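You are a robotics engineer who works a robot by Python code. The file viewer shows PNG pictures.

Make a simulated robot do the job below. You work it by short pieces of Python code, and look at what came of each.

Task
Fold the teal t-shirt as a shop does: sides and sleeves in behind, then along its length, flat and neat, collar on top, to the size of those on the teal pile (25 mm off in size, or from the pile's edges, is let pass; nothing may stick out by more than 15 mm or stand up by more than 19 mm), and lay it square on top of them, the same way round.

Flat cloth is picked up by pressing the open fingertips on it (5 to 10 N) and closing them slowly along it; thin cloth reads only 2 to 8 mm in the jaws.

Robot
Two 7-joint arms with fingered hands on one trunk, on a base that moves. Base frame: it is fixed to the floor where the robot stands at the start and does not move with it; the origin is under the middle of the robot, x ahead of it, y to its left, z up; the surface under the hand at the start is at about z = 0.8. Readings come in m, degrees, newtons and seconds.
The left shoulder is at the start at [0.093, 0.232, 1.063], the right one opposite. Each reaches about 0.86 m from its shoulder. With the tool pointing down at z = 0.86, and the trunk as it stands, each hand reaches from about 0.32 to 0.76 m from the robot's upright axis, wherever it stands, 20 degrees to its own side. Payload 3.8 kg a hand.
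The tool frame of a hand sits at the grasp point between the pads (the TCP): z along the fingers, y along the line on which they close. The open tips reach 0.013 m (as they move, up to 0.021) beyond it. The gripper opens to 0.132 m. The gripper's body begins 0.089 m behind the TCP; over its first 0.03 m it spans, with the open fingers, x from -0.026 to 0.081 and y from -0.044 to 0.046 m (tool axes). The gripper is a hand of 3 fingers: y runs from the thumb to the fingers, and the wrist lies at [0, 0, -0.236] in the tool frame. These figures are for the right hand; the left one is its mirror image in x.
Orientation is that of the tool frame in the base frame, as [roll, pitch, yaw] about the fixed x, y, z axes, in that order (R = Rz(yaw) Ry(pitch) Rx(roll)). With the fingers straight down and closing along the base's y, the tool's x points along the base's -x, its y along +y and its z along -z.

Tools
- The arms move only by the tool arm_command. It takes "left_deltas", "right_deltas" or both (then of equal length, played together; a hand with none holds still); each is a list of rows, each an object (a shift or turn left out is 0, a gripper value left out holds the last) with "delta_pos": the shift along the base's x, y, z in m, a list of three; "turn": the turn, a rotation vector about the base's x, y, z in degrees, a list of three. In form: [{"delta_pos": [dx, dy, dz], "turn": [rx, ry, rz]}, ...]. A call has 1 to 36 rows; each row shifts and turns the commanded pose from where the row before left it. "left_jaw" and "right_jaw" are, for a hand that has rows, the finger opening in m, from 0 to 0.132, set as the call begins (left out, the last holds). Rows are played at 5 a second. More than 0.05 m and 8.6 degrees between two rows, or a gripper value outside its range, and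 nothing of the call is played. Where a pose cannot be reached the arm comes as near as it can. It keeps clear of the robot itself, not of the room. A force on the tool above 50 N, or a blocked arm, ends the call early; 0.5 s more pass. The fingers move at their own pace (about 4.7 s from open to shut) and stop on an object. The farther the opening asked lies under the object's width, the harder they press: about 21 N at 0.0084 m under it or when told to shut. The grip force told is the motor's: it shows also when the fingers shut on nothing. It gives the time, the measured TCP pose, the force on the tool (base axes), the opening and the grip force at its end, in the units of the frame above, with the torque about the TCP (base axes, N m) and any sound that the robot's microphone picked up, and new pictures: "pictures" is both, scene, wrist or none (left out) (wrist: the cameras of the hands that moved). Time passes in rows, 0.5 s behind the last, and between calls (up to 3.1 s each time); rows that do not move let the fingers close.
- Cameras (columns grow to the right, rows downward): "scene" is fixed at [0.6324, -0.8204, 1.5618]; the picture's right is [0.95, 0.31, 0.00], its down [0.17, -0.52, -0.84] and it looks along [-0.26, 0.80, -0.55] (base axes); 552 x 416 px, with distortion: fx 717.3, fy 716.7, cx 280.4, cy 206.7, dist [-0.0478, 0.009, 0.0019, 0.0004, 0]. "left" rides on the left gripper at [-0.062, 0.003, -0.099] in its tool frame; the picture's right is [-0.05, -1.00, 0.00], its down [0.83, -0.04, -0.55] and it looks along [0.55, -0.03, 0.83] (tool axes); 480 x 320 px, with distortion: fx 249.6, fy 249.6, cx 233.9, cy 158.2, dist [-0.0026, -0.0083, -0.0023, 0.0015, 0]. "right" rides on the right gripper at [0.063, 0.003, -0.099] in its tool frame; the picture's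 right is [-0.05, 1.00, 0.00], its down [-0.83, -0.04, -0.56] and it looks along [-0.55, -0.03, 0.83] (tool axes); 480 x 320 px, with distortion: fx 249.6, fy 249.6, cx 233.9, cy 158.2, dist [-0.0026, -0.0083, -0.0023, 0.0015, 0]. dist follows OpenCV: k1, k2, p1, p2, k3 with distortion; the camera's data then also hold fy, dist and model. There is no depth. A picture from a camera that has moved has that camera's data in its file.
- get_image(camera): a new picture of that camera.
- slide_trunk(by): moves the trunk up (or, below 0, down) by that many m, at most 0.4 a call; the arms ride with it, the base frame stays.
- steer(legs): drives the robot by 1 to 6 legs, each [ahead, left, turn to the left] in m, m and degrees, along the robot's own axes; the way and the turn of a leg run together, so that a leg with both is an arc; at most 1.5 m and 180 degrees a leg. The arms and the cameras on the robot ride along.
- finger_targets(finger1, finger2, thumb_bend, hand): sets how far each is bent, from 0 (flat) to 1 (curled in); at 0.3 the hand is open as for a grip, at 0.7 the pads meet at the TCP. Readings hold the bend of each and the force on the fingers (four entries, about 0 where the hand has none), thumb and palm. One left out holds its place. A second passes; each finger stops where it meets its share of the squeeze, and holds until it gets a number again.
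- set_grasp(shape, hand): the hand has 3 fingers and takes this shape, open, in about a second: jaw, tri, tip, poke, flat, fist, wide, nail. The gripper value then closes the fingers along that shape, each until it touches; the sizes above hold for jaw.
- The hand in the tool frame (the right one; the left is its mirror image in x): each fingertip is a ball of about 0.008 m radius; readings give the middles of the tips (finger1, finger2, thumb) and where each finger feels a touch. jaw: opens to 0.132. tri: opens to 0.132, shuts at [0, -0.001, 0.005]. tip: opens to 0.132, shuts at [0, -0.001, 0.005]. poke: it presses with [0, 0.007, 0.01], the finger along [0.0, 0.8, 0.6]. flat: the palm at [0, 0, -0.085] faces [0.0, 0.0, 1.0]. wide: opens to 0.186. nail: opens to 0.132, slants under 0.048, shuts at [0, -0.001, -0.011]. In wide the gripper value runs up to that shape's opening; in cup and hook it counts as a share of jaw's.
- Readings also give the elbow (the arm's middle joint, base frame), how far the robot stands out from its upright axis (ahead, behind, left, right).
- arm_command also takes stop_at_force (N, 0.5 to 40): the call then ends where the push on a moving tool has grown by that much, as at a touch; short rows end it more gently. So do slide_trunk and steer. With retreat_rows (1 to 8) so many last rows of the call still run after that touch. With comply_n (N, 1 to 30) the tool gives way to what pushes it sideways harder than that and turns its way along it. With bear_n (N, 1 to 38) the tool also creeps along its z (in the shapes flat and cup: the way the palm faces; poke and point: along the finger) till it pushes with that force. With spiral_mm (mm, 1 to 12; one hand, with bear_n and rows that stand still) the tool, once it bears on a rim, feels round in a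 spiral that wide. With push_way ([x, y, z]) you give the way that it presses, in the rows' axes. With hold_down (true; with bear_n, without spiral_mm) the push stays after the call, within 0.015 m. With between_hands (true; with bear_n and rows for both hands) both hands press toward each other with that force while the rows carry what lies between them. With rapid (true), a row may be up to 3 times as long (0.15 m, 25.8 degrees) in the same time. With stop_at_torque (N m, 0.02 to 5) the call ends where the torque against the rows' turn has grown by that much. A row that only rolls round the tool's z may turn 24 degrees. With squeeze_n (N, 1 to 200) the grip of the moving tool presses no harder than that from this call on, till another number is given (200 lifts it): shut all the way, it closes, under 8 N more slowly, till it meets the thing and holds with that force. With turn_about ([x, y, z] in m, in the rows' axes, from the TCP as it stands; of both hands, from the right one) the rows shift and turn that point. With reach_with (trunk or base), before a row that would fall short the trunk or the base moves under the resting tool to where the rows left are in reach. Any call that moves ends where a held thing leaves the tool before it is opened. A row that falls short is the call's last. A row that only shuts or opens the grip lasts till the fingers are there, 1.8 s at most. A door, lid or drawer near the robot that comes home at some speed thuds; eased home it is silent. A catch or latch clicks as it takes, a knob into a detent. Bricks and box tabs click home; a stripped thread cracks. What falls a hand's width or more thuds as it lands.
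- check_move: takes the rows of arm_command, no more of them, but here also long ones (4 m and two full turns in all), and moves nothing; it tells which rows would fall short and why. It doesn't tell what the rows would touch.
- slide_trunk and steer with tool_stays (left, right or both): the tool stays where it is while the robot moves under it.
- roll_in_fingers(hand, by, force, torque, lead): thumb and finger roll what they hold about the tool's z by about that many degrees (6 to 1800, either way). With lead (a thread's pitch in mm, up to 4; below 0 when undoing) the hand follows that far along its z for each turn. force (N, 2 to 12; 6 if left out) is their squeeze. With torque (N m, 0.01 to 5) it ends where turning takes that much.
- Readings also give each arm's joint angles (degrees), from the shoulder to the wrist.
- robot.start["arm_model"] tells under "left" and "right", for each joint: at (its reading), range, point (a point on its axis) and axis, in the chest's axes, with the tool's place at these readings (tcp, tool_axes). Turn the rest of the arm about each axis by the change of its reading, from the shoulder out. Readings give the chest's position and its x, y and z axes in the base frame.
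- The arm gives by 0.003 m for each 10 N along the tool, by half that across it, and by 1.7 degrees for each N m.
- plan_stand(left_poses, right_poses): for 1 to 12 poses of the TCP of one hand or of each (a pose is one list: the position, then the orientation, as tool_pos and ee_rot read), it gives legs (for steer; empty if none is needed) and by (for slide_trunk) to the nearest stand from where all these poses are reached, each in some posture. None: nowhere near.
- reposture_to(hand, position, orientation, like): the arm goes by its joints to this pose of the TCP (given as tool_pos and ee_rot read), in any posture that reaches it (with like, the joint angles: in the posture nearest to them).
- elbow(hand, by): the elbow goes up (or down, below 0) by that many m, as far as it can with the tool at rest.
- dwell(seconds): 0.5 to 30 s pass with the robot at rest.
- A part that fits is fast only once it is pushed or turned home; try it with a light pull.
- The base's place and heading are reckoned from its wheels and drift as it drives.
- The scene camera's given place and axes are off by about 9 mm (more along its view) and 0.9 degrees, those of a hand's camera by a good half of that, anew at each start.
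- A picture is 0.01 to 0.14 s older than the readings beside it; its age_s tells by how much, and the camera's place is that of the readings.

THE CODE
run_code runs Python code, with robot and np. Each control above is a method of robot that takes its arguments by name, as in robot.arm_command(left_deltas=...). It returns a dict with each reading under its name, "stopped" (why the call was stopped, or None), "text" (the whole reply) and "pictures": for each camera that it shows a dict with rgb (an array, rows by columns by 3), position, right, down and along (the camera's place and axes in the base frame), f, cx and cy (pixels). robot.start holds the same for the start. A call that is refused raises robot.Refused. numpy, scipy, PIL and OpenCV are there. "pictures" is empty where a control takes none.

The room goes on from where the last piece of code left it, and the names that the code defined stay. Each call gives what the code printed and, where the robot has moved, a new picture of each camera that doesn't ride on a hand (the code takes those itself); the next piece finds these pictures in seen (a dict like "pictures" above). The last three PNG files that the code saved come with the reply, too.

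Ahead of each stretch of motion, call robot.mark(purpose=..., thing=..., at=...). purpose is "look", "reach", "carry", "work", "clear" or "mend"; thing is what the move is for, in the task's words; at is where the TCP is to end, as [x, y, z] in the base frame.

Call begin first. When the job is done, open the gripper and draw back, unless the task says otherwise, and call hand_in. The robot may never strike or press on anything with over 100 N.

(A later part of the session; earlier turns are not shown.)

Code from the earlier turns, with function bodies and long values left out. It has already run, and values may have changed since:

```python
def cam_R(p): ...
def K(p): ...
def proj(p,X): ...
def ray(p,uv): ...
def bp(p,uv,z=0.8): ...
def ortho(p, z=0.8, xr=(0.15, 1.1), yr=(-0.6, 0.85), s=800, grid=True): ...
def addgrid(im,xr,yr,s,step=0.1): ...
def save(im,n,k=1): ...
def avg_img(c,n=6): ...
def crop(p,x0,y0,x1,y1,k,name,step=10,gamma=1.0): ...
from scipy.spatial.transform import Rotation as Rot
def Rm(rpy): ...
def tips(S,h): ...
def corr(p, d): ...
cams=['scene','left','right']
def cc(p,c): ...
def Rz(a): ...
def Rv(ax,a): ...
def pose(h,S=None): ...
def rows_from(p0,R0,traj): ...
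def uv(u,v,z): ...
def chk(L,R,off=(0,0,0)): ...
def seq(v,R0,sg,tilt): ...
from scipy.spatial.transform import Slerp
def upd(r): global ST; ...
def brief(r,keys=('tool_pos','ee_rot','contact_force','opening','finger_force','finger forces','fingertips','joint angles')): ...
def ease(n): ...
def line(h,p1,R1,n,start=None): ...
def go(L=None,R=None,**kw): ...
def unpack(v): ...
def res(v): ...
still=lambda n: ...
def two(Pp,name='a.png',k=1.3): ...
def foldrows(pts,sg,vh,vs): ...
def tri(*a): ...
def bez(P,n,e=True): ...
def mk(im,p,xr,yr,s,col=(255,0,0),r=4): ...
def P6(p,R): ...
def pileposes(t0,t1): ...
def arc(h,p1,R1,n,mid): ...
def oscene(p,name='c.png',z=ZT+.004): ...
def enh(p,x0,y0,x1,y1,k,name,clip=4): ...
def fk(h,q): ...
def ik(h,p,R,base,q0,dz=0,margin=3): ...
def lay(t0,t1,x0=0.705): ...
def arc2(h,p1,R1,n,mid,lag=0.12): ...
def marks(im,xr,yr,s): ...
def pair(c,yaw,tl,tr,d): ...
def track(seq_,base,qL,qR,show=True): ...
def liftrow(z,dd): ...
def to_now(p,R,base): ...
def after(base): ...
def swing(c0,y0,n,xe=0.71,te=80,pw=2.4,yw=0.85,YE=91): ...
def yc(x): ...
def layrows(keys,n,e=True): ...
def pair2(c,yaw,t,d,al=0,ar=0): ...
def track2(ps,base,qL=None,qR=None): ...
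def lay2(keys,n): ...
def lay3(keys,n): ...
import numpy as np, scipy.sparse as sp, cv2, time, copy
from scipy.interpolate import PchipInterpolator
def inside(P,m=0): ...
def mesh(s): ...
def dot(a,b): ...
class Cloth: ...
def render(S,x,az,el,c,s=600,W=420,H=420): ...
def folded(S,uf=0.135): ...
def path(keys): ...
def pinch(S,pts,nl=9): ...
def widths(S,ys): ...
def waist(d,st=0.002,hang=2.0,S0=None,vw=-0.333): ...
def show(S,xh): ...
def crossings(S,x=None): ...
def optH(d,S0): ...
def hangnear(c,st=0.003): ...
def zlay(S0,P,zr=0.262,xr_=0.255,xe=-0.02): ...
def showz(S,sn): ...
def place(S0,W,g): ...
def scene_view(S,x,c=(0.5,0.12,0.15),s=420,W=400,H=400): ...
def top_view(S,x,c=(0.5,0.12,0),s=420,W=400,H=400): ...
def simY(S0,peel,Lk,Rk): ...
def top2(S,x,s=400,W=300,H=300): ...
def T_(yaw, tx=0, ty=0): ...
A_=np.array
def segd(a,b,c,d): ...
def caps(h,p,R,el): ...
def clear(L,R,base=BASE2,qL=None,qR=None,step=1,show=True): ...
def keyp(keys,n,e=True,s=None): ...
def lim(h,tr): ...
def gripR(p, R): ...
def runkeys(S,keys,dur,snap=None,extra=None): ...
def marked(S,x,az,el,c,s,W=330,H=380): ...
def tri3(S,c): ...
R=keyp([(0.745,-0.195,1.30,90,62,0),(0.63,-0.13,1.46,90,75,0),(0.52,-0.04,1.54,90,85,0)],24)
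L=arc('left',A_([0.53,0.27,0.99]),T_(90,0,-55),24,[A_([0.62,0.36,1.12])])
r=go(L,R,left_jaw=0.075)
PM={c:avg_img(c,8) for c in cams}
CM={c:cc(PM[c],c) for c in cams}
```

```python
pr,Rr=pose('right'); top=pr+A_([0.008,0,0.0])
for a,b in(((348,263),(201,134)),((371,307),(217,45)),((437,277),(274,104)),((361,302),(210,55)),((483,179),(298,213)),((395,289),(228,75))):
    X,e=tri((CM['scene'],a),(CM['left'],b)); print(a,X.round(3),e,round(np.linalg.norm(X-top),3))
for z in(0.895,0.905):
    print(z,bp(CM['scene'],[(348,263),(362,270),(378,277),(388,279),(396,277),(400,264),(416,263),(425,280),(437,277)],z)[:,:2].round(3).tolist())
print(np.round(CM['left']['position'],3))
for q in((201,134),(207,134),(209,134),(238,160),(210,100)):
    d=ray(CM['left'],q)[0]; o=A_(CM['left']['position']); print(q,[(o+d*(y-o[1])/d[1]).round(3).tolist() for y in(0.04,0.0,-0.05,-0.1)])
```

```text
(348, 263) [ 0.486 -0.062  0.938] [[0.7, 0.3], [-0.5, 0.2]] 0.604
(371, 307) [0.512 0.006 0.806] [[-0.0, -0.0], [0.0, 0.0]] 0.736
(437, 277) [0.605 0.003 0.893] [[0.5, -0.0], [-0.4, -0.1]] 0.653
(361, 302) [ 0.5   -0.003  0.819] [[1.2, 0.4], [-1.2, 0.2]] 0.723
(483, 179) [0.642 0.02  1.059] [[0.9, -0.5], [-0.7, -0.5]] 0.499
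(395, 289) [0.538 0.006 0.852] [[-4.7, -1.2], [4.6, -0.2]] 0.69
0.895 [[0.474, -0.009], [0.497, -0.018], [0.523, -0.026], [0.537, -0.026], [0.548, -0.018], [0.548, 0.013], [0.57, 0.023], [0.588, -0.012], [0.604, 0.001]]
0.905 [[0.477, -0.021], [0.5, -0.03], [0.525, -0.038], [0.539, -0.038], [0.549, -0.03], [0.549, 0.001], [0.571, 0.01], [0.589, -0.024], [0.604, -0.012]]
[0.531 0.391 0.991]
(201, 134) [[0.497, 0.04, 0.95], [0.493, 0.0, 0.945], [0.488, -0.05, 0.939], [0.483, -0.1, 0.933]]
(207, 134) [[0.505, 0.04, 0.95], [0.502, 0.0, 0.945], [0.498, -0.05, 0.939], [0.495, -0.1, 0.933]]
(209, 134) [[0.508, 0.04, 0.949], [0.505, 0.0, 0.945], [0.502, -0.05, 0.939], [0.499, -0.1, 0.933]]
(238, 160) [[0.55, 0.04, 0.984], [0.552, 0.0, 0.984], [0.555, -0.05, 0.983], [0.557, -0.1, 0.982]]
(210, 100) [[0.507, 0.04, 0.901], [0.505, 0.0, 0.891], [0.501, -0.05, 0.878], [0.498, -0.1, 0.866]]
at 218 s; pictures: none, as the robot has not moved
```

```python
def H_(head,tilt,flip=180): return Rz(head)@T_(flip,tilt)
for head,tilt in((0,45),(0,55),(-15,50),(10,40)):
    Rg=H_(head,tilt); dirh=Rz(head)@A_([1.,0,0]); pg=A_([0.505,-0.035,0.94]); pp_=pg-0.06*dirh+[0,0,0.02]
    L=arc('left',pp_,Rg,20,[A_([0.42,0.2,0.99]),pp_+[-0.04,0.06,0.01]])+[(pg,Rg)]; R=[pose('right')]*len(L)
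    print('---',head,tilt,lim('left',L)); clear(L,R,step=7); chk(L,None)
```

```text
--- 0 45 (np.float64(0.063), np.float64(5.6))
[0.45 0.18 0.98] [ 0.52 -0.04  1.54] gap 0.432 (2, 0) err 0.0 0.0 [118.  89. -73. 136. -87.  36. 110.] [ 165.   56.  -50.   73.   52.  -97. -141.] [0.26 0.62 1.14]
[0.43 0.03 0.97] [ 0.52 -0.04  1.54] gap 0.256 (0, 0) err 10.0 0.0 [ 106.   25.  -50.  130. -136.  112.  169.] [ 165.   56.  -50.   73.   52.  -97. -141.] [0.41 0.35 1.  ]
[ 0.5  -0.04  0.94] [ 0.52 -0.04  1.54] gap 0.171 (0, 0) err 21.6 0.0 [ 109.    8.  -53.   95. -151.  112.  169.] [ 165.   56.  -50.   73.   52.  -97. -141.] [0.39 0.25 0.99]
left hand would fall short: row 15, 16, 17, 18, 19, 20, 21 (row 15: joint 6, 7 at its end (1 is at the shoulder); short by 0.015 m and 5.0 degrees; another posture of the arm reaches the last pose; with reach_with the robot looks for a place from which the rows are in reach)
left fingertips at the last pose, as now bent (base frame): [[0.5, -0.079, 0.928], [0.518, -0.079, 0.944], [0.507, 0.013, 0.938]]
--- 0 55 (np.float64(0.063), np.float64(5.6))
[0.45 0.18 0.98] [ 0.52 -0.04  1.54] gap 0.435 (2, 0) err 0.0 0.0 [112.  90. -68. 138. -93.  34. 113.] [ 165.   56.  -50.   73.   52.  -97. -141.] [0.25 0.63 1.13]
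[0.43 0.03 0.97] [ 0.52 -0.04  1.54] gap 0.274 (0, 0) err 11.1 0.0 [ 105.   25.  -54.  134. -146.  112.  169.] [ 165.   56.  -50.   73.   52.  -97. -141.] [0.41 0.35 0.99]
[ 0.5  -0.04  0.94] [ 0.52 -0.04  1.54] gap 0.191 (0, 0) err 23.2 0.0 [ 106.    8.  -57.  100. -161.  112.  169.] [ 165.   56.  -50.   73.   52.  -97. -141.] [0.39 0.26 0.97]
left hand would fall short: row 10, 15, 16, 17, 18, 19, 20, 21 (row 10: joint 4, 6 at its end (1 is at the shoulder); short by 0.012 m and 3.0 degrees; another posture of the arm reaches the last pose; with reach_with the robot looks for a place from which the rows are in reach)
left fingertips at the last pose, as now bent (base frame): [[0.502, -0.079, 0.927], [0.517, -0.079, 0.947], [0.508, 0.013, 0.938]]
--- -15 50 (np.float64(0.063), np.float64(4.7))
[0.45 0.18 0.98] [ 0.52 -0.04  1.54] gap 0.441 (2, 0) err 0.0 0.0 [122.  91. -80. 135. -78.  32.  96.] [ 165.   56.  -50.   73.   52.  -97. -141.] [0.25 0.63 1.14]
[0.43 0.04 0.97] [ 0.52 -0.04  1.54] gap 0.3 (0, 0) err 0.0 0.0 [ 110.   37.  -56.  137. -133.   98.  169.] [ 165.   56.  -50.   73.   52.  -97. -141.] [0.41 0.4  1.04]
[ 0.5  -0.04  0.94] [ 0.52 -0.04  1.54] gap 0.211 (0, 0) err 0.0 0.0 [ 109.   15.  -59.  106. -149.  106.  169.] [ 165.   56.  -50.   73.   52.  -97. -141.] [0.4  0.29 1.  ]
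left hand would fall short: row 19, 20 (row 19: joint 6, 7 at its end (1 is at the shoulder); short by 0.006 m and 2.0 degrees; another posture of the arm reaches the last pose; with reach_with the robot looks for a place from which the rows are in reach)
left fingertips at the last pose, as now bent (base frame): [[0.489, -0.077, 0.928], [0.505, -0.081, 0.945], [0.52, 0.01, 0.938]]
--- 10 40 (np.float64(0.063), np.float64(6.3))
[0.45 0.18 0.98] [ 0.52 -0.04  1.54] gap 0.425 (2, 0) err 0.0 0.0 [117.  88. -71. 137. -91.  40. 118.] [ 165.   56.  -50.   73.   52.  -97. -141.] [0.27 0.62 1.14]
[0.43 0.02 0.97] [ 0.52 -0.04  1.54] gap 0.225 (0, 0) err 27.6 0.0 [ 107.   23.  -48.  124. -133.  112.  169.] [ 165.   56.  -50.   73.   52.  -97. -141.] [0.41 0.34 1.  ]
[ 0.5  -0.04  0.94] [ 0.52 -0.04  1.54] gap 0.149 (0, 0) err 43.0 0.0 [ 112.    5.  -50.   84. -146.  112.  169.] [ 165.   56.  -50.   73.   52.  -97. -141.] [0.39 0.23 1.01]
left hand would fall short: row 14, 15, 16, 17, 18, 19, 20, 21 (row 14: joint 6, 7 at its end (1 is at the shoulder); short by 0.021 m and 7.0 degrees; another posture of the arm reaches the last pose; with reach_with the robot looks for a place from which the rows are in reach)
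left fingertips at the last pose, as now bent (base frame): [[0.507, -0.08, 0.929], [0.526, -0.077, 0.943], [0.499, 0.012, 0.937]]
at 218 s; pictures: scene
```

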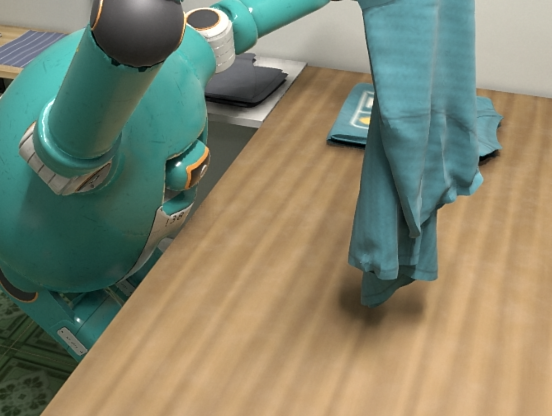

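```python
for hr,pt,tr_ in((-45,(0.57,-0.14,1.535),85),(-55,(0.55,-0.16,1.535),88),(-60,(0.55,-0.2,1.53),90)):
    Rg_=Rz(hr)@T_(90,tr_); R=line('right',pt,Rg_,16)
    pg=A_(pt)+Rz(hr)@A_([-0.015,0.005,-0.60]); head=hr+8; Rg=H_(head,55); dirh=Rz(head)@A_([1.,0,0]); pp_=pg-0.11*dirh+[0,0,0.03]
    L=arc('left',pp_,Rg,16,[A_([0.47,0.16,0.99])])+[(pg,Rg)]; R=R+R[-1:]
    print('---',hr,lim('left',L),pp_.round(3)); clear(L[15:],R[15:]); chk(L,R)
```

```text
--- -45 (np.float64(0.114), np.float64(4.1)) [ 0.475 -0.06   0.965]
[ 0.48 -0.06  0.96] [ 0.57 -0.14  1.54] gap 0.184 (0, 0) err 0.0 0.0 [ 163.   28. -112.  116.   50.  -47.   26.] [ 167.   42.  -66.   46.   20. -104. -139.] [0.32 0.29 1.28]
[ 0.56 -0.13  0.94] [ 0.57 -0.14  1.54] gap 0.19 (0, 0) err 0.0 0.0 [ 155.   16. -115.   89.   55.  -36.   13.] [ 167.   42.  -66.   46.   20. -104. -139.] [0.35 0.24 1.23]
every row is in reach
left fingertips at the last pose, as now bent (base frame): [[0.533, -0.16, 0.922], [0.545, -0.168, 0.941], [0.593, -0.09, 0.933]]
right fingertips at the last pose, as now bent (base frame): [[0.565, -0.152, 1.535], [0.581, -0.134, 1.535], [0.573, -0.143, 1.548]]
--- -55 (np.float64(0.114), np.float64(3.4)) [ 0.47  -0.064  0.965]
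[ 0.47 -0.06  0.96] [ 0.55 -0.16  1.54] gap 0.199 (0, 0) err 0.0 0.0 [ 114.   30.  -64.  117. -137.   75.  156.] [ 167.   42.  -71.   48.   14. -109. -138.] [0.42 0.36 1.05]
[ 0.55 -0.14  0.94] [ 0.55 -0.16  1.54] gap 0.2 (0, 0) err 0.0 0.0 [ 115.   18.  -67.   89. -138.   62.  146.] [ 167.   42.  -71.   48.   14. -109. -138.] [0.41 0.29 1.03]
every row is in reach
left fingertips at the last pose, as now bent (base frame): [[0.51, -0.173, 0.922], [0.52, -0.184, 0.941], [0.582, -0.115, 0.933]]
right fingertips at the last pose, as now bent (base frame): [[0.542, -0.17, 1.535], [0.562, -0.155, 1.535], [0.552, -0.163, 1.548]]
--- -60 (np.float64(0.114), np.float64(3.0)) [ 0.479 -0.098  0.96 ]
[ 0.48 -0.1   0.96] [ 0.55 -0.2   1.53] gap 0.208 (0, 0) err 0.0 0.0 [ 117.   28.  -68.  110. -134.   66.  152.] [ 167.   47.  -78.   51.   16. -109. -135.] [0.42 0.35 1.06]
[ 0.55 -0.18  0.93] [ 0.55 -0.2   1.53] gap 0.207 (0, 0) err 0.0 0.0 [ 119.   14.  -70.   80. -133.   54.  141.] [ 167.   47.  -78.   51.   16. -109. -135.] [0.4  0.27 1.05]
every row is in reach
left fingertips at the last pose, as now bent (base frame): [[0.51, -0.21, 0.917], [0.519, -0.221, 0.937], [0.586, -0.158, 0.928]]
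right fingertips at the last pose, as now bent (base frame): [[0.542, -0.209, 1.53], [0.562, -0.197, 1.53], [0.551, -0.203, 1.543]]
at 218 s; pictures: scene
```

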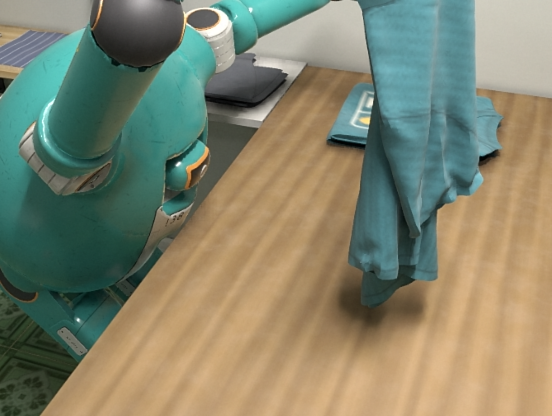

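```python
hr=-55; pt=A_([0.545,-0.17,1.548]); Rg_=Rz(hr)@T_(90,89)
R=line('right',pt,Rg_,16); R=R+R[-1:]*8
pg=pt+Rz(hr)@A_([-0.015,0.005,-0.60]); head=hr+8; Rg=H_(head,55); dirh=Rz(head)@A_([1.,0,0]); pp_=pg-0.14*dirh+[0,0,0.03]
L=[pose('left')]*4+arc('left',pp_,Rg,20,[A_([0.44,0.16,0.99])])
print(pg,pp_,lim('left',L)); chk(L,R)
robot.mark(purpose='reach',thing='teal t-shirt: near hem corner, hanging',at=pg.round(3).tolist())
r=go(L,R); brief(r)
PN={c:avg_img(c,1) for c in cams}; PN={c:avg_img(c,6) for c in cams}; CN={c:cc(PN[c],c) for c in cams}
q=dict(PN['left']); q['rgb']=np.rot90(q['rgb'],2).copy(); enh(q,0,0,480,320,2.4,'a.png',3); enh(PN['scene'],300,130,552,416,3.5,'b.png',2)
```

```text
[ 0.5405 -0.1548  0.948 ] [ 0.445  -0.0525  0.978 ] (np.float64(0.022), np.float64(2.7))
every row is in reach
left fingertips at the last pose, as now bent (base frame): [[0.41, -0.081, 0.965], [0.42, -0.092, 0.984], [0.481, -0.023, 0.976]]
right fingertips at the last pose, as now bent (base frame): [[0.538, -0.18, 1.548], [0.557, -0.166, 1.548], [0.547, -0.173, 1.561]]
t 223.1 stopped None base [-0.0005, 0.1219, 0.3] chest [0.0446, 0.1218, 1.0499]
  left tool_pos [0.4445, -0.0521, 0.9779]; ee_rot [-179.7, -55.0, -47.1]; contact_force [0.0, 0.1, 0.5]; opening 0.0748; finger_force 0.0; finger forces [0.0, 0.1, 0.1, 0.0, 0.1, 0.1]; fingertips [[-0.0118, 0.0446, 0.0053], [0.0118, 0.0449, 0.0063], [0.0008, -0.0473, 0.0039]]; joint angles [124.7, 35.1, -72.0, 122.4, -132.9, 71.8, 167.1]
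  right tool_pos [0.5449, -0.17, 1.5478]; ee_rot [-90.8, -0.1, -144.9]; contact_force [-2.7, -2.1, -3.1]; opening 0.0036; finger_force 20.8; finger forces [0.0, 0.1, 0.1, 0.1, 0.0, 0.0]; fingertips [[0.0122, -0.0014, 0.0045], [-0.0123, -0.001, 0.0033], [0.0001, -0.0143, 0.0038]]; joint angles [169.7, 43.4, -76.3, 46.6, 18.7, -106.1, -137.1]
at 224 s; pictures: scene, a.png, b.png
```

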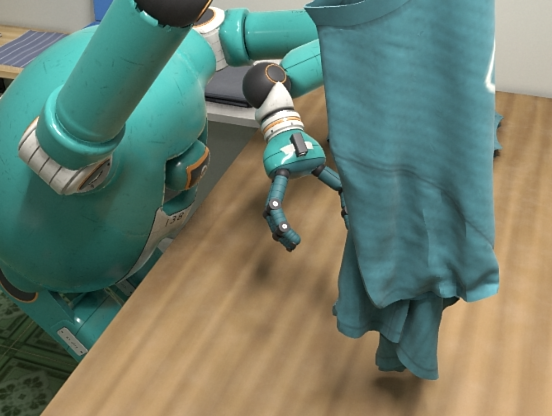

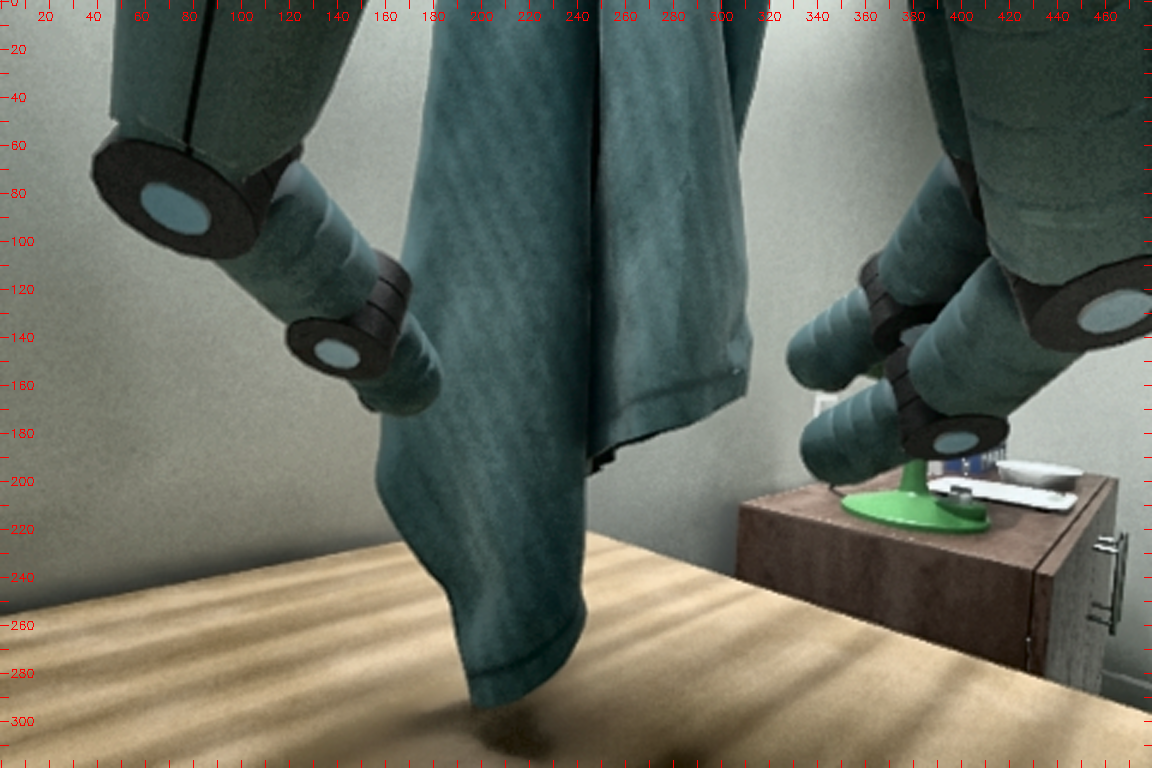

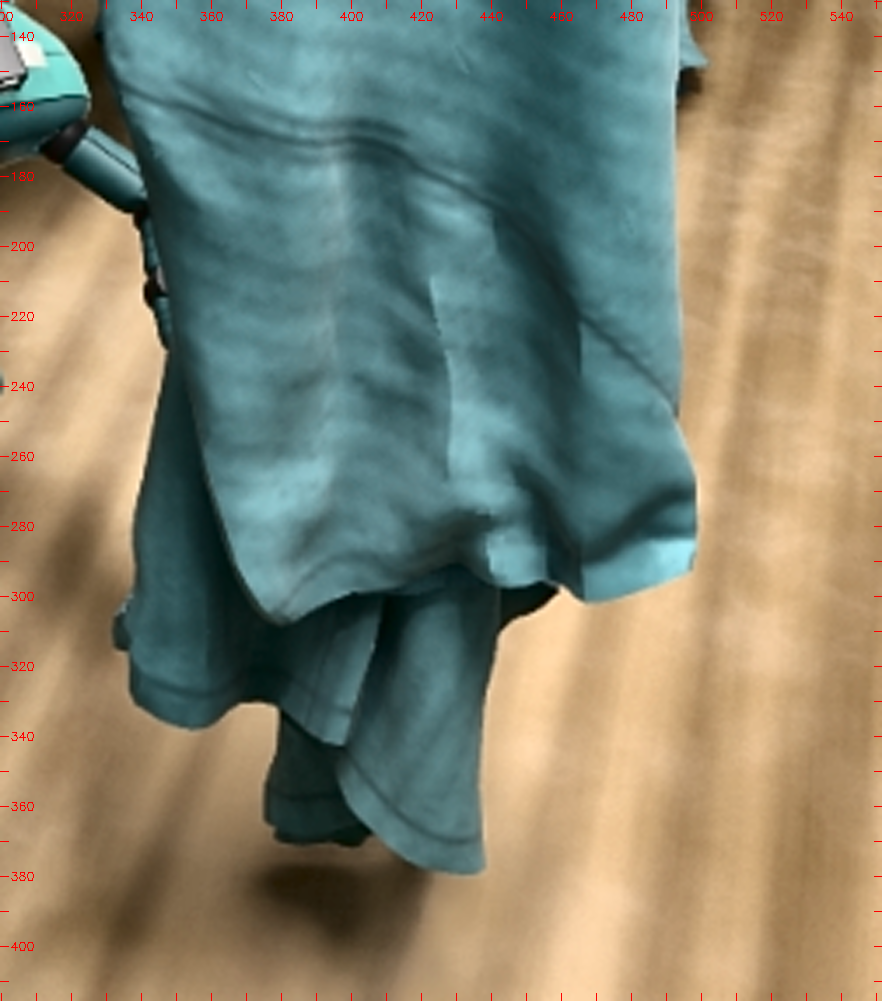

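```python
pr,Rr=pose('right'); pl,Rl=pose('left'); un=lambda q:(479-q[0],319-q[1])
dirh=Rz(head)@A_([1.,0,0]); lat=Rz(head)@A_([0,1.,0])
def loc(X): return np.round([(X-pl)@dirh,(X-pl)@lat,X[2]],3)
for a,b in(((333,311),(307,146)),((337,330),(309,165)),((355,338),(311,163)),((378,368),(197,294)),((400,370),(197,294)),((376,360),(243,255))):
    X,e=tri((CN['scene'],a),(CN['left'],un(b))); print(a,b,X.round(3),loc(X),e,round(np.linalg.norm(X-pr),3))
o=A_(CN['left']['position']); print(loc(o))
for q in((246,188),(270,179),(290,173),(311,164),(312,140),(246,140),(243,255)):
    d=ray(CN['left'],un(q))[0]; print(q,[loc(o+d*(s-(o-pl)@dirh)/(d@dirh)).tolist() for s in(0.11,0.13,0.15,0.17)])
for z in(0.915,0.925): print([loc(X).tolist() for X in bp(CN['scene'],[(337,330),(355,338),(370,330),(397,342)],z)])
```

```text
(333, 311) (307, 146) [ 0.506 -0.211  0.989] [ 0.158 -0.063  0.989] [[5.0, -2.3], [-5.5, -2.2]] 0.562
(337, 330) (309, 165) [ 0.512 -0.222  0.969] [ 0.17  -0.066  0.969] [[2.9, -1.1], [-3.0, -1.1]] 0.582
(355, 338) (311, 163) [ 0.53  -0.24   0.973] [ 0.195 -0.066  0.973] [[-4.1, 1.6], [3.9, 1.5]] 0.579
(378, 368) (197, 294) [ 0.562 -0.119  0.827] [0.129 0.04  0.827] [[9.8, -6.4], [-13.5, -8.3]] 0.722
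(400, 370) (197, 294) [ 0.583 -0.122  0.824] [0.146 0.054 0.824] [[2.6, -1.7], [-3.3, -2.1]] 0.727
(376, 360) (243, 255) [ 0.553 -0.158  0.868] [0.151 0.007 0.868] [[1.8, -1.0], [-2.1, -1.2]] 0.68
[-0.121 -0.     0.979]
(246, 188) [[0.11, 0.007, 0.948], [0.13, 0.008, 0.945], [0.15, 0.009, 0.943], [0.17, 0.009, 0.94]]
(270, 179) [[0.11, -0.015, 0.957], [0.13, -0.016, 0.955], [0.15, -0.017, 0.954], [0.17, -0.018, 0.952]]
(290, 173) [[0.11, -0.033, 0.964], [0.13, -0.035, 0.962], [0.15, -0.038, 0.961], [0.17, -0.041, 0.96]]
(311, 164) [[0.11, -0.051, 0.973], [0.13, -0.056, 0.972], [0.15, -0.06, 0.971], [0.17, -0.065, 0.971]]
(312, 140) [[0.11, -0.052, 0.995], [0.13, -0.056, 0.996], [0.15, -0.06, 0.997], [0.17, -0.065, 0.999]]
(246, 140) [[0.11, 0.009, 0.993], [0.13, 0.01, 0.994], [0.15, 0.01, 0.995], [0.17, 0.011, 0.996]]
(243, 255) [[0.11, 0.008, 0.886], [0.13, 0.009, 0.877], [0.15, 0.009, 0.869], [0.17, 0.01, 0.861]]
[[0.123, -0.041, 0.915], [0.145, -0.028, 0.915], [0.141, -0.003, 0.915], [0.173, 0.017, 0.915]]
[[0.132, -0.047, 0.925], [0.154, -0.033, 0.925], [0.149, -0.009, 0.925], [0.181, 0.011, 0.925]]
at 224 s; pictures: none, as the robot has not moved
```

```python
P0l=pl.copy(); Rg=H_(head,58)
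def unloc(a,l,z): q=P0l+a*dirh+l*lat; q[2]=z; return q
def loc(X): return np.round([(X-P0l)@dirh,(X-P0l)@lat,X[2]],3)
L=line('left',unloc(0.085,-0.036,0.992),Rg,8); chk(L,None)
robot.mark(purpose='reach',thing='teal t-shirt: near hem corner, hanging',at=unloc(0.16,-0.036,0.988).round(3).tolist())
r=go(L,None,left_jaw=0.064); brief(r)
PO={c:avg_img(c,6) for c in ('left','scene')}; CO={c:cc(PO[c],c) for c in PO}
q=dict(PO['left']); q['rgb']=np.rot90(q['rgb'],2).copy(); enh(q,0,0,480,320,2.4,'a.png',3); enh(PO['scene'],280,200,460,390,5,'b.png',2)
```

```text
every row is in reach
left fingertips at the last pose, as now bent (base frame): [[0.442, -0.168, 0.979], [0.451, -0.178, 0.999], [0.513, -0.109, 0.99]]
t 225.5 stopped None base [-0.0005, 0.1219, 0.3] chest [0.0444, 0.122, 1.0507]
  left tool_pos [0.4766, -0.1396, 0.9922]; ee_rot [-179.9, -58.2, -46.9]; contact_force [-0.5, 0.3, 0.6]; opening 0.0638; finger_force 0.1; finger forces [0.0, 0.0, 0.0, 0.1, 0.0, 0.1]; fingertips [[-0.0122, 0.0393, 0.0051], [0.0117, 0.0401, 0.0056], [0.0002, -0.0411, 0.0049]]; joint angles [121.6, 20.3, -66.8, 103.0, -138.5, 71.2, 158.0]
  right tool_pos [0.545, -0.17, 1.5477]; ee_rot [-90.8, -0.1, -144.9]; contact_force [-2.7, -2.0, -3.4]; opening 0.0036; finger_force 21.0; finger forces [0.0, 0.0, 0.0, 0.0, 0.0, 0.0]; fingertips [[0.0122, -0.0014, 0.0045], [-0.0123, -0.001, 0.0033], [0.0001, -0.0143, 0.0038]]; joint angles [169.6, 43.5, -76.2, 46.8, 18.7, -106.3, -137.0]
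at 225 s; pictures: scene, a.png, b.png
```

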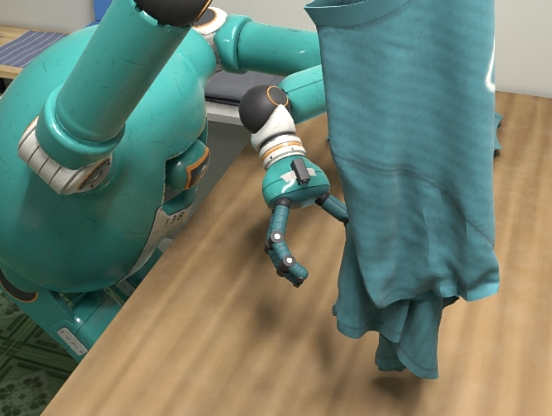

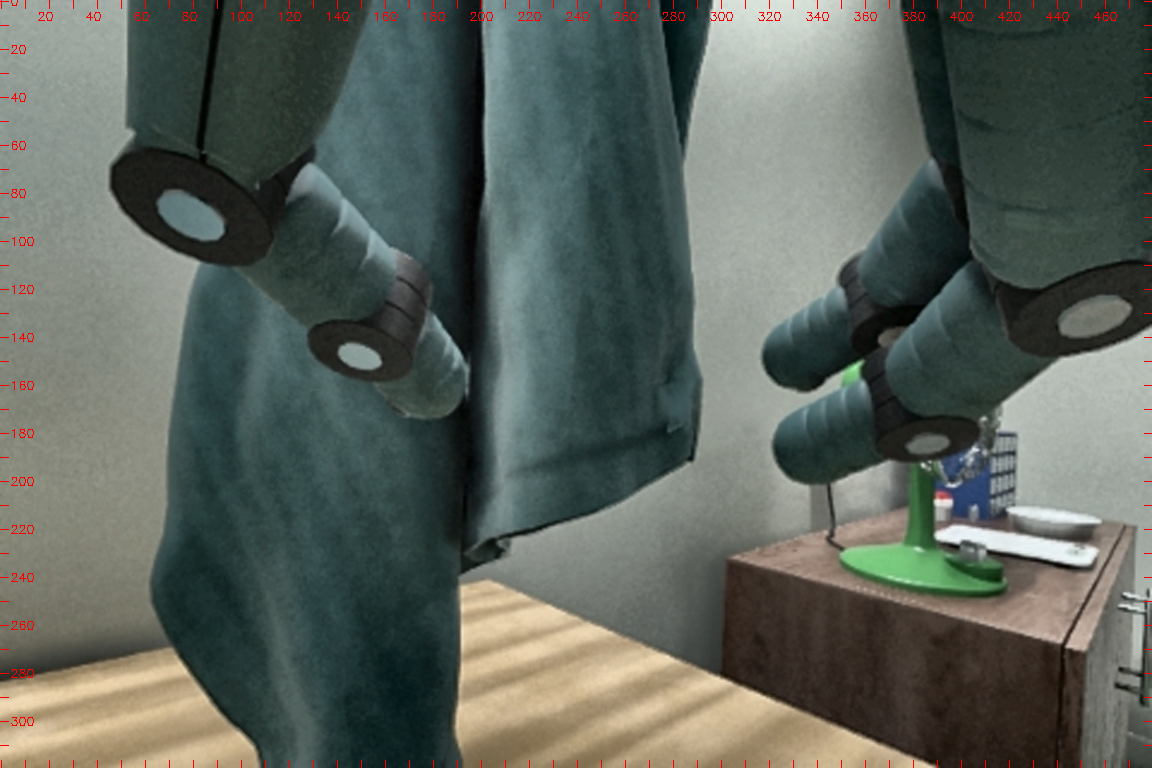

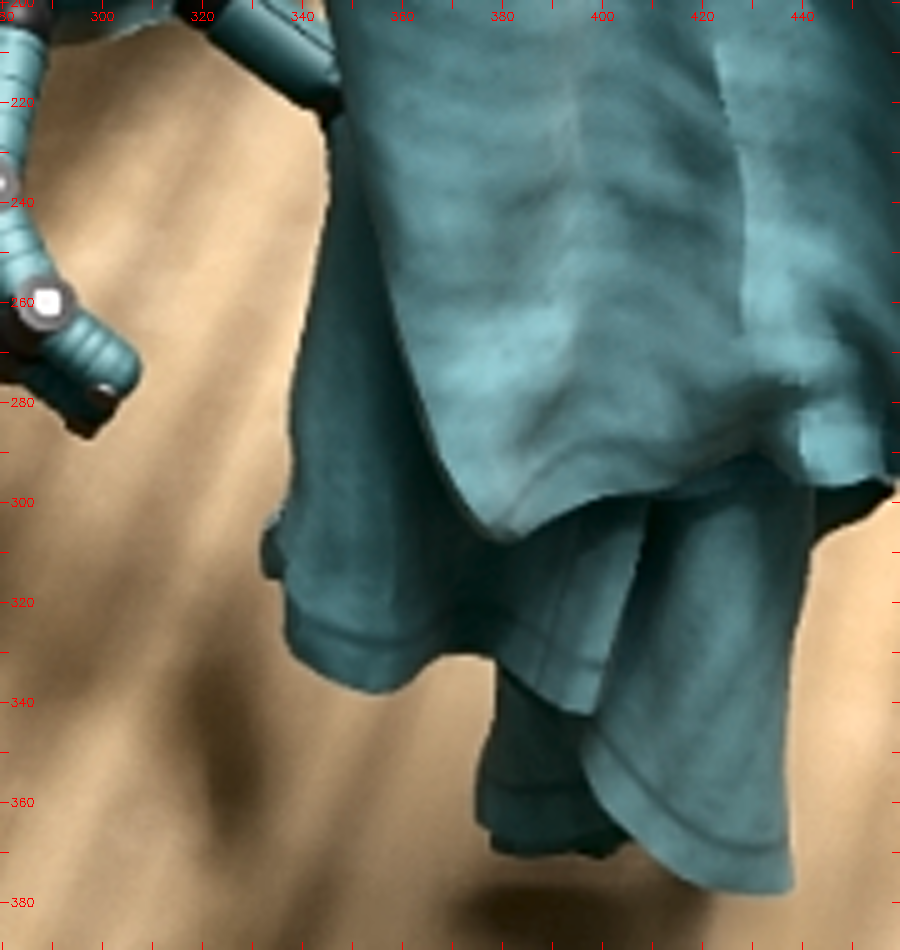

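```python
for a,b in(((311,164),(289,191)),((304,150),(280,177)),((246,188),(193,229)),((255,188),(211,228)),((246,140),(196,160)),((250,20),(201,20)),((243,200),(191,245)),((156,198),(63,243)),((280,176),(245,213))):
    X,e=tri((CN['left'],un(a)),(CO['left'],un(b))); print(a,b,loc(X),e)
X,e=tri((CN['left'],un((304,150))),(CO['left'],un((280,177))),(CO['scene'],(333,312))); print(loc(X),e)
```

```text
(311, 164) (289, 191) [ 0.161 -0.063  0.971] [[-0.2, -0.3], [0.2, 0.4]]
(304, 150) (280, 177) [ 0.146 -0.053  0.984] [[-1.2, -2.2], [1.8, 3.3]]
(246, 188) (193, 229) [0.149 0.008 0.942] [[-0.5, -1.0], [0.7, 1.5]]
(255, 188) (211, 228) [ 0.165 -0.002  0.94 ] [[-0.7, -1.3], [1.0, 1.9]]
(246, 140) (196, 160) [0.159 0.01  0.994] [[-0.2, -1.6], [0.3, 2.3]]
(250, 20) (201, 20) [0.18  0.015 1.129] [[2.7, -9.6], [-2.7, 12.9]]
(243, 200) (191, 245) [0.158 0.011 0.927] [[-0.5, -0.8], [0.6, 1.2]]
(156, 198) (63, 243) [0.151 0.107 0.926] [[-0.4, -1.2], [0.5, 1.8]]
(280, 176) (245, 213) [ 0.151 -0.029  0.956] [[-1.0, -1.6], [1.5, 2.4]]
[ 0.152 -0.058  0.982] [[-4.5, -3.9], [-3.8, 1.0], [6.3, -3.3]]
at 225 s; pictures: none, as the robot has not moved
```

```python
L=line('left',unloc(0.180,-0.040,0.996),Rg,9); chk(L,None)
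r=go(L,None); Pq=avg_img('left',2); q=dict(Pq); q['rgb']=np.rot90(q['rgb'],2).copy(); enh(q,0,0,480,320,2,'a.png',3)
brief(r,('tool_pos','ee_rot','joint angles'))
```

```text
every row is in reach
left fingertips at the last pose, as now bent (base frame): [[0.507, -0.236, 0.983], [0.516, -0.246, 1.003], [0.57, -0.185, 0.994]]
t 227.7 stopped None base [-0.0005, 0.1219, 0.3] chest [0.0444, 0.122, 1.0515]
  left tool_pos [0.5384, -0.2108, 0.9959]; ee_rot [-179.9, -58.0, -47.4]; joint angles [125.7, 9.5, -67.9, 75.7, -133.6, 58.6, 146.4]
  right tool_pos [0.5451, -0.1696, 1.5475]; ee_rot [-90.8, -0.1, -144.9]; joint angles [169.5, 43.6, -76.2, 47.2, 18.8, -106.4, -136.8]
at 228 s; pictures: scene, a.png
```

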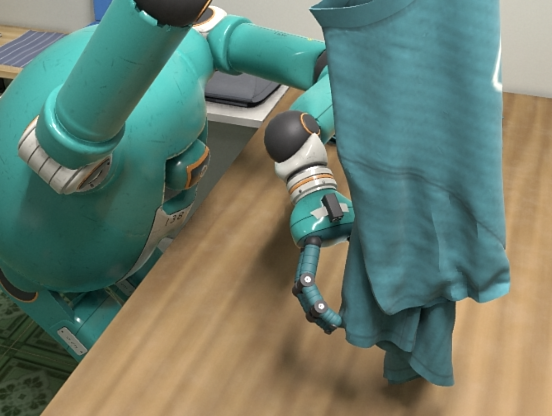

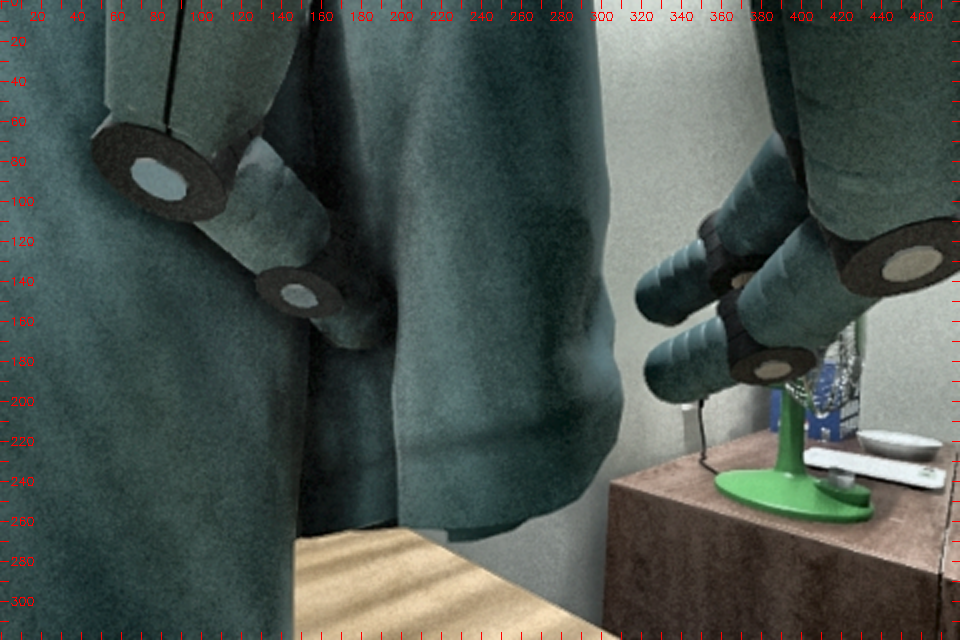

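```python
Rg2=H_(head+9,58); L=line('left',unloc(0.192,-0.036,0.997),Rg2,4); L=L+line('left',unloc(0.194,-0.028,0.997),Rg2,8,start=L[-1])+[(unloc(0.194,-0.028,0.997),Rg2)]*3; chk(L,None)
r=go(L,None,left_jaw=0); brief(r)
Pq=avg_img('left',3); q=dict(Pq); q['rgb']=np.rot90(q['rgb'],2).copy(); enh(q,0,0,480,320,2,'a.png',3)
```

```text
every row is in reach
left fingertips at the last pose, as now bent (base frame): [[0.529, -0.243, 0.984], [0.54, -0.252, 1.004], [0.584, -0.183, 0.995]]
t 231.8 stopped None base [-0.0005, 0.1219, 0.3] chest [0.0444, 0.122, 1.0514]
  left tool_pos [0.5557, -0.2126, 0.9969]; ee_rot [179.6, -58.0, -37.5]; contact_force [-0.3, 0.7, 1.0]; opening 0.0; finger_force 20.9; finger forces [0.0, 0.0, 0.0, 0.0, 0.0, 0.0]; fingertips [[-0.0123, 0.0062, 0.0067], [0.0119, 0.0064, 0.0082], [0.0002, -0.0103, 0.0051]]; joint angles [127.7, 4.8, -68.1, 69.1, -137.6, 64.0, 153.1]
  right tool_pos [0.545, -0.1699, 1.5477]; ee_rot [-90.8, -0.1, -144.9]; contact_force [-3.0, -1.5, -3.5]; opening 0.0036; finger_force 20.9; finger forces [0.0, 0.0, 0.1, 0.0, 0.0, 0.0]; fingertips [[0.0122, -0.0014, 0.0045], [-0.0123, -0.001, 0.0033], [0.0001, -0.0143, 0.0038]]; joint angles [169.5, 43.6, -76.2, 47.1, 18.8, -106.4, -136.9]
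at 232 s; pictures: scene, a.png
```

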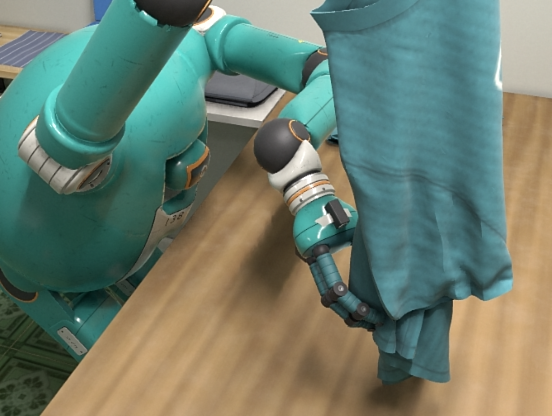

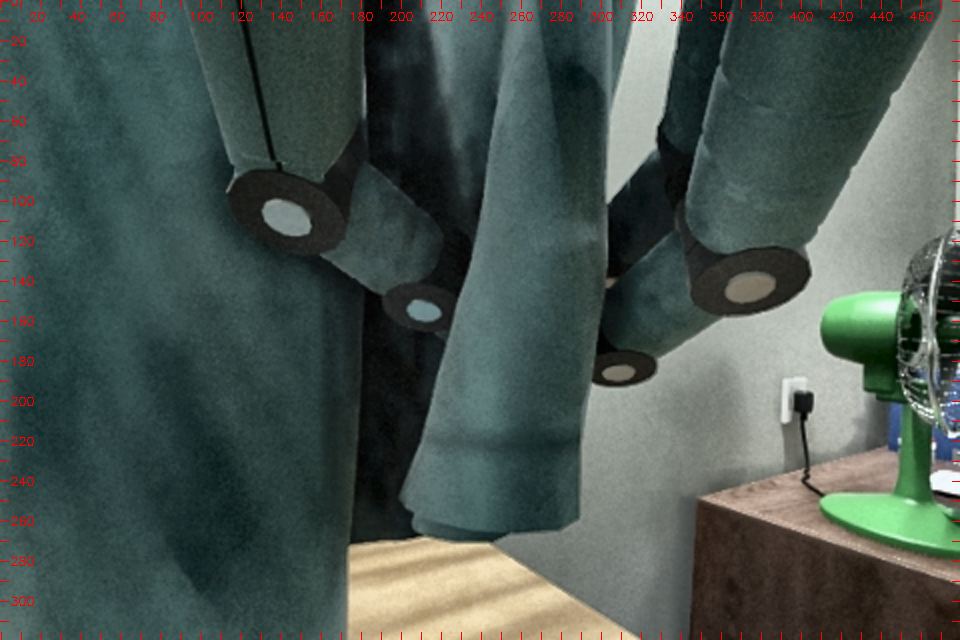

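```python
def keyR(h,P,Rs,n,s=None):
    p0,R0=pose(h); P=np.array([p0]+list(P),float); s=np.linspace(0,1,len(P)) if s is None else s; f=PchipInterpolator(s,P); sl=Slerp(s,Rot.from_matrix([R0]+list(Rs)))
    return [(f(t),sl(min(t,1)).as_matrix()) for t in ease(n)]
RLe=T_(90,60); sl=Slerp([0,1],Rot.from_matrix([pose('left')[1],RLe])); sk=[0,0.27,0.6,0.85,1]
L=keyR('left',[(0.475,-0.07,1.02),(0.49,0.16,1.13),(0.57,0.32,1.26),(0.62,0.38,1.315)],[sl(t).as_matrix() for t in(0.2,0.58,0.86,1)],32,sk)
R=keyR('right',[(0.555,-0.18,1.53),(0.585,-0.185,1.47),(0.61,-0.175,1.40),(0.62,-0.165,1.36)],[Rz(a)@T_(90,t) for a,t in((-36,86),(-14,76),(-3,67),(0,62))],32,sk)
print(lim('left',L),lim('right',R),np.round([np.linalg.norm(a[0]-b[0]) for a,b in zip(L,R)],3)); chk(L,R)
robot.mark(purpose='mend',thing='teal t-shirt: spread it by its near corners',at=[0.62,0.38,1.315])
r=go(L,R); brief(r)
PP={c:avg_img(c,1) for c in cams}; PP={c:avg_img(c,4) for c in cams}; CP={c:cc(PP[c],c) for c in cams}
two(PP,'a.png',1.6); save(PP['scene']['rgb'],'b.png',2)
```

```text
(np.float64(0.035), np.float64(3.4)) (np.float64(0.011), np.float64(2.9)) [0.551 0.55  0.548 0.546 0.543 0.54  0.537 0.534 0.531 0.528 0.524 0.518 0.512 0.506 0.5   0.496 0.494 0.493 0.494 0.494 0.495 0.497 0.501 0.506
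 0.512 0.518 0.524 0.53  0.535 0.54  0.544 0.547]
every row is in reach
left fingertips at the last pose, as now bent (base frame): [[0.622, 0.392, 1.307], [0.623, 0.368, 1.306], [0.629, 0.38, 1.321]]
right fingertips at the last pose, as now bent (base frame): [[0.624, -0.177, 1.359], [0.623, -0.153, 1.359], [0.63, -0.165, 1.371]]
t 238.8 stopped None base [-0.0005, 0.1219, 0.3] chest [0.0445, 0.1221, 1.0507]
  left tool_pos [0.6199, 0.3795, 1.3149]; ee_rot [-120.0, -0.1, -89.9]; contact_force [-0.5, -0.1, -0.1]; opening 0.0; finger_force 21.1; finger forces [0.0, 0.1, 0.0, 0.0, 0.0, 0.1]; fingertips [[-0.0123, 0.0062, 0.0067], [0.0119, 0.0064, 0.0082], [0.0002, -0.0103, 0.0051]]; joint angles [145.0, 74.8, -58.5, 86.6, -107.0, 90.5, 41.1]
  right tool_pos [0.6203, -0.1648, 1.3601]; ee_rot [-118.1, -0.1, -89.8]; contact_force [-0.9, 0.1, -1.7]; opening 0.0036; finger_force 21.3; finger forces [0.1, 0.0, 0.0, 0.1, 0.0, 0.0]; fingertips [[0.0122, -0.0014, 0.0045], [-0.0123, -0.001, 0.0033], [0.0007, -0.0141, 0.0018]]; joint angles [143.3, 71.9, -47.2, 77.7, 67.1, -95.6, -149.0]
at 240 s; pictures: scene, a.png, b.png
```

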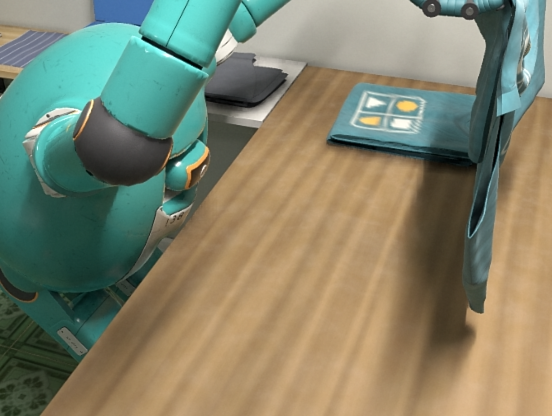

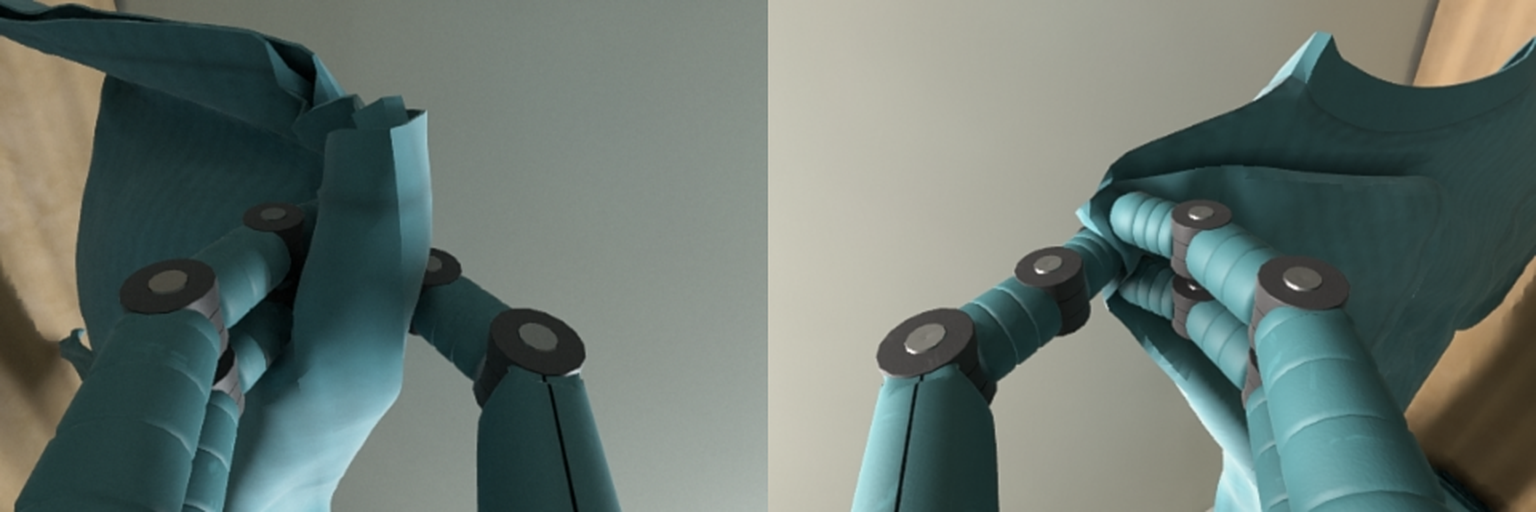

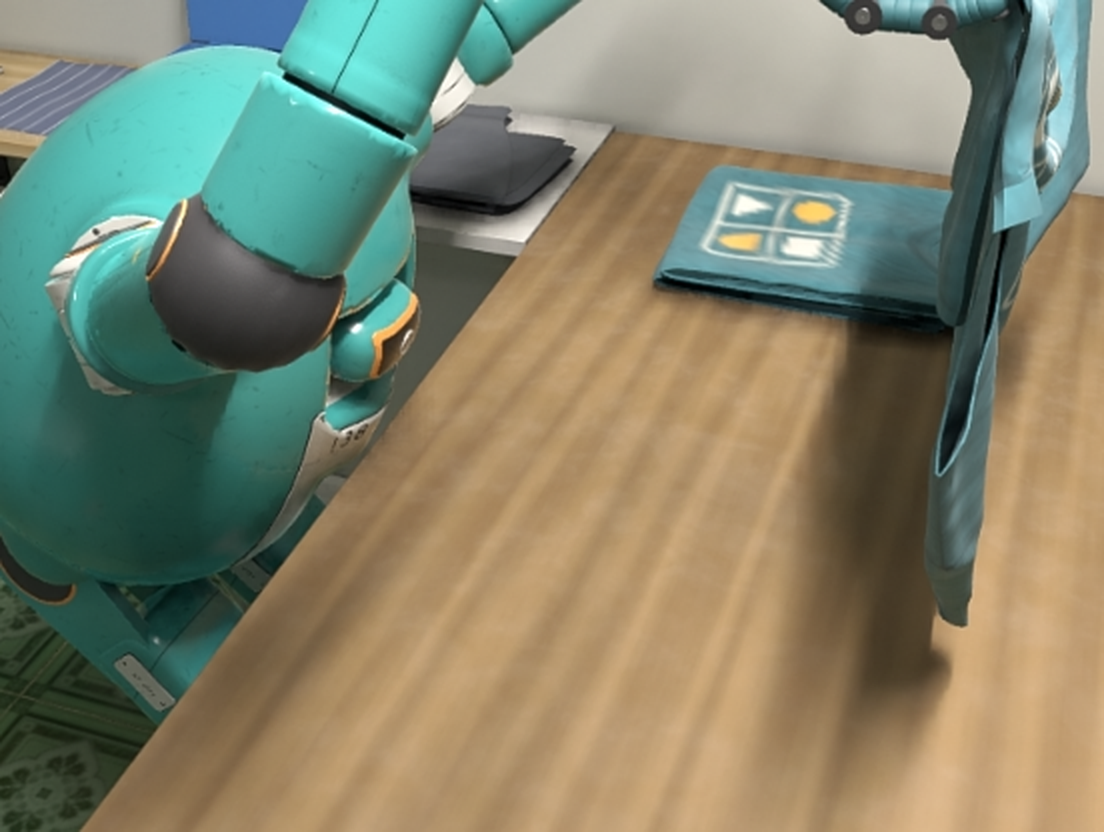

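```python
PP={c:avg_img(c,8) for c in cams}; CP={c:cc(PP[c],c) for c in cams}
enh(PP['scene'],430,0,552,170,6,'a.png',2.5); enh(PP['scene'],430,150,552,330,6,'b.png',2.5)
q=np.hstack([PP['left']['rgb'],PP['right']['rgb']]); lab=cv2.cvtColor(q,cv2.COLOR_RGB2LAB); lab[...,0]=cv2.createCLAHE(4,(8,3)).apply(lab[...,0]); save(cv2.cvtColor(lab,cv2.COLOR_LAB2RGB),'c.png',1.7)
def onx(p,q,x0):
    d=ray(p,q); o=A_(p['position']); return (o+d*((x0-o[0])/d[:,0])[:,None])
def ony(p,q,y0):
    d=ray(p,q); o=A_(p['position']); return (o+d*((y0-o[1])/d[:,1])[:,None])
for y0 in(-0.2,-0.15,-0.1,-0.05,0): print(y0,ony(CP['scene'],[(497,115),(470,236),(480,312),(475,162)],y0).round(3).tolist())
```

```text
-0.2 [[0.642, -0.2, 1.259], [0.638, -0.2, 1.119], [0.664, -0.2, 1.02], [0.63, -0.2, 1.206]]
-0.15 [[0.642, -0.15, 1.235], [0.638, -0.15, 1.083], [0.666, -0.15, 0.977], [0.629, -0.15, 1.178]]
-0.1 [[0.643, -0.1, 1.211], [0.638, -0.1, 1.048], [0.668, -0.1, 0.934], [0.629, -0.1, 1.15]]
-0.05 [[0.643, -0.05, 1.187], [0.638, -0.05, 1.013], [0.671, -0.05, 0.891], [0.628, -0.05, 1.121]]
0 [[0.643, 0.0, 1.163], [0.639, 0.0, 0.977], [0.673, 0.0, 0.847], [0.628, 0.0, 1.093]]
at 240 s; pictures: a.png, b.png, c.png
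```

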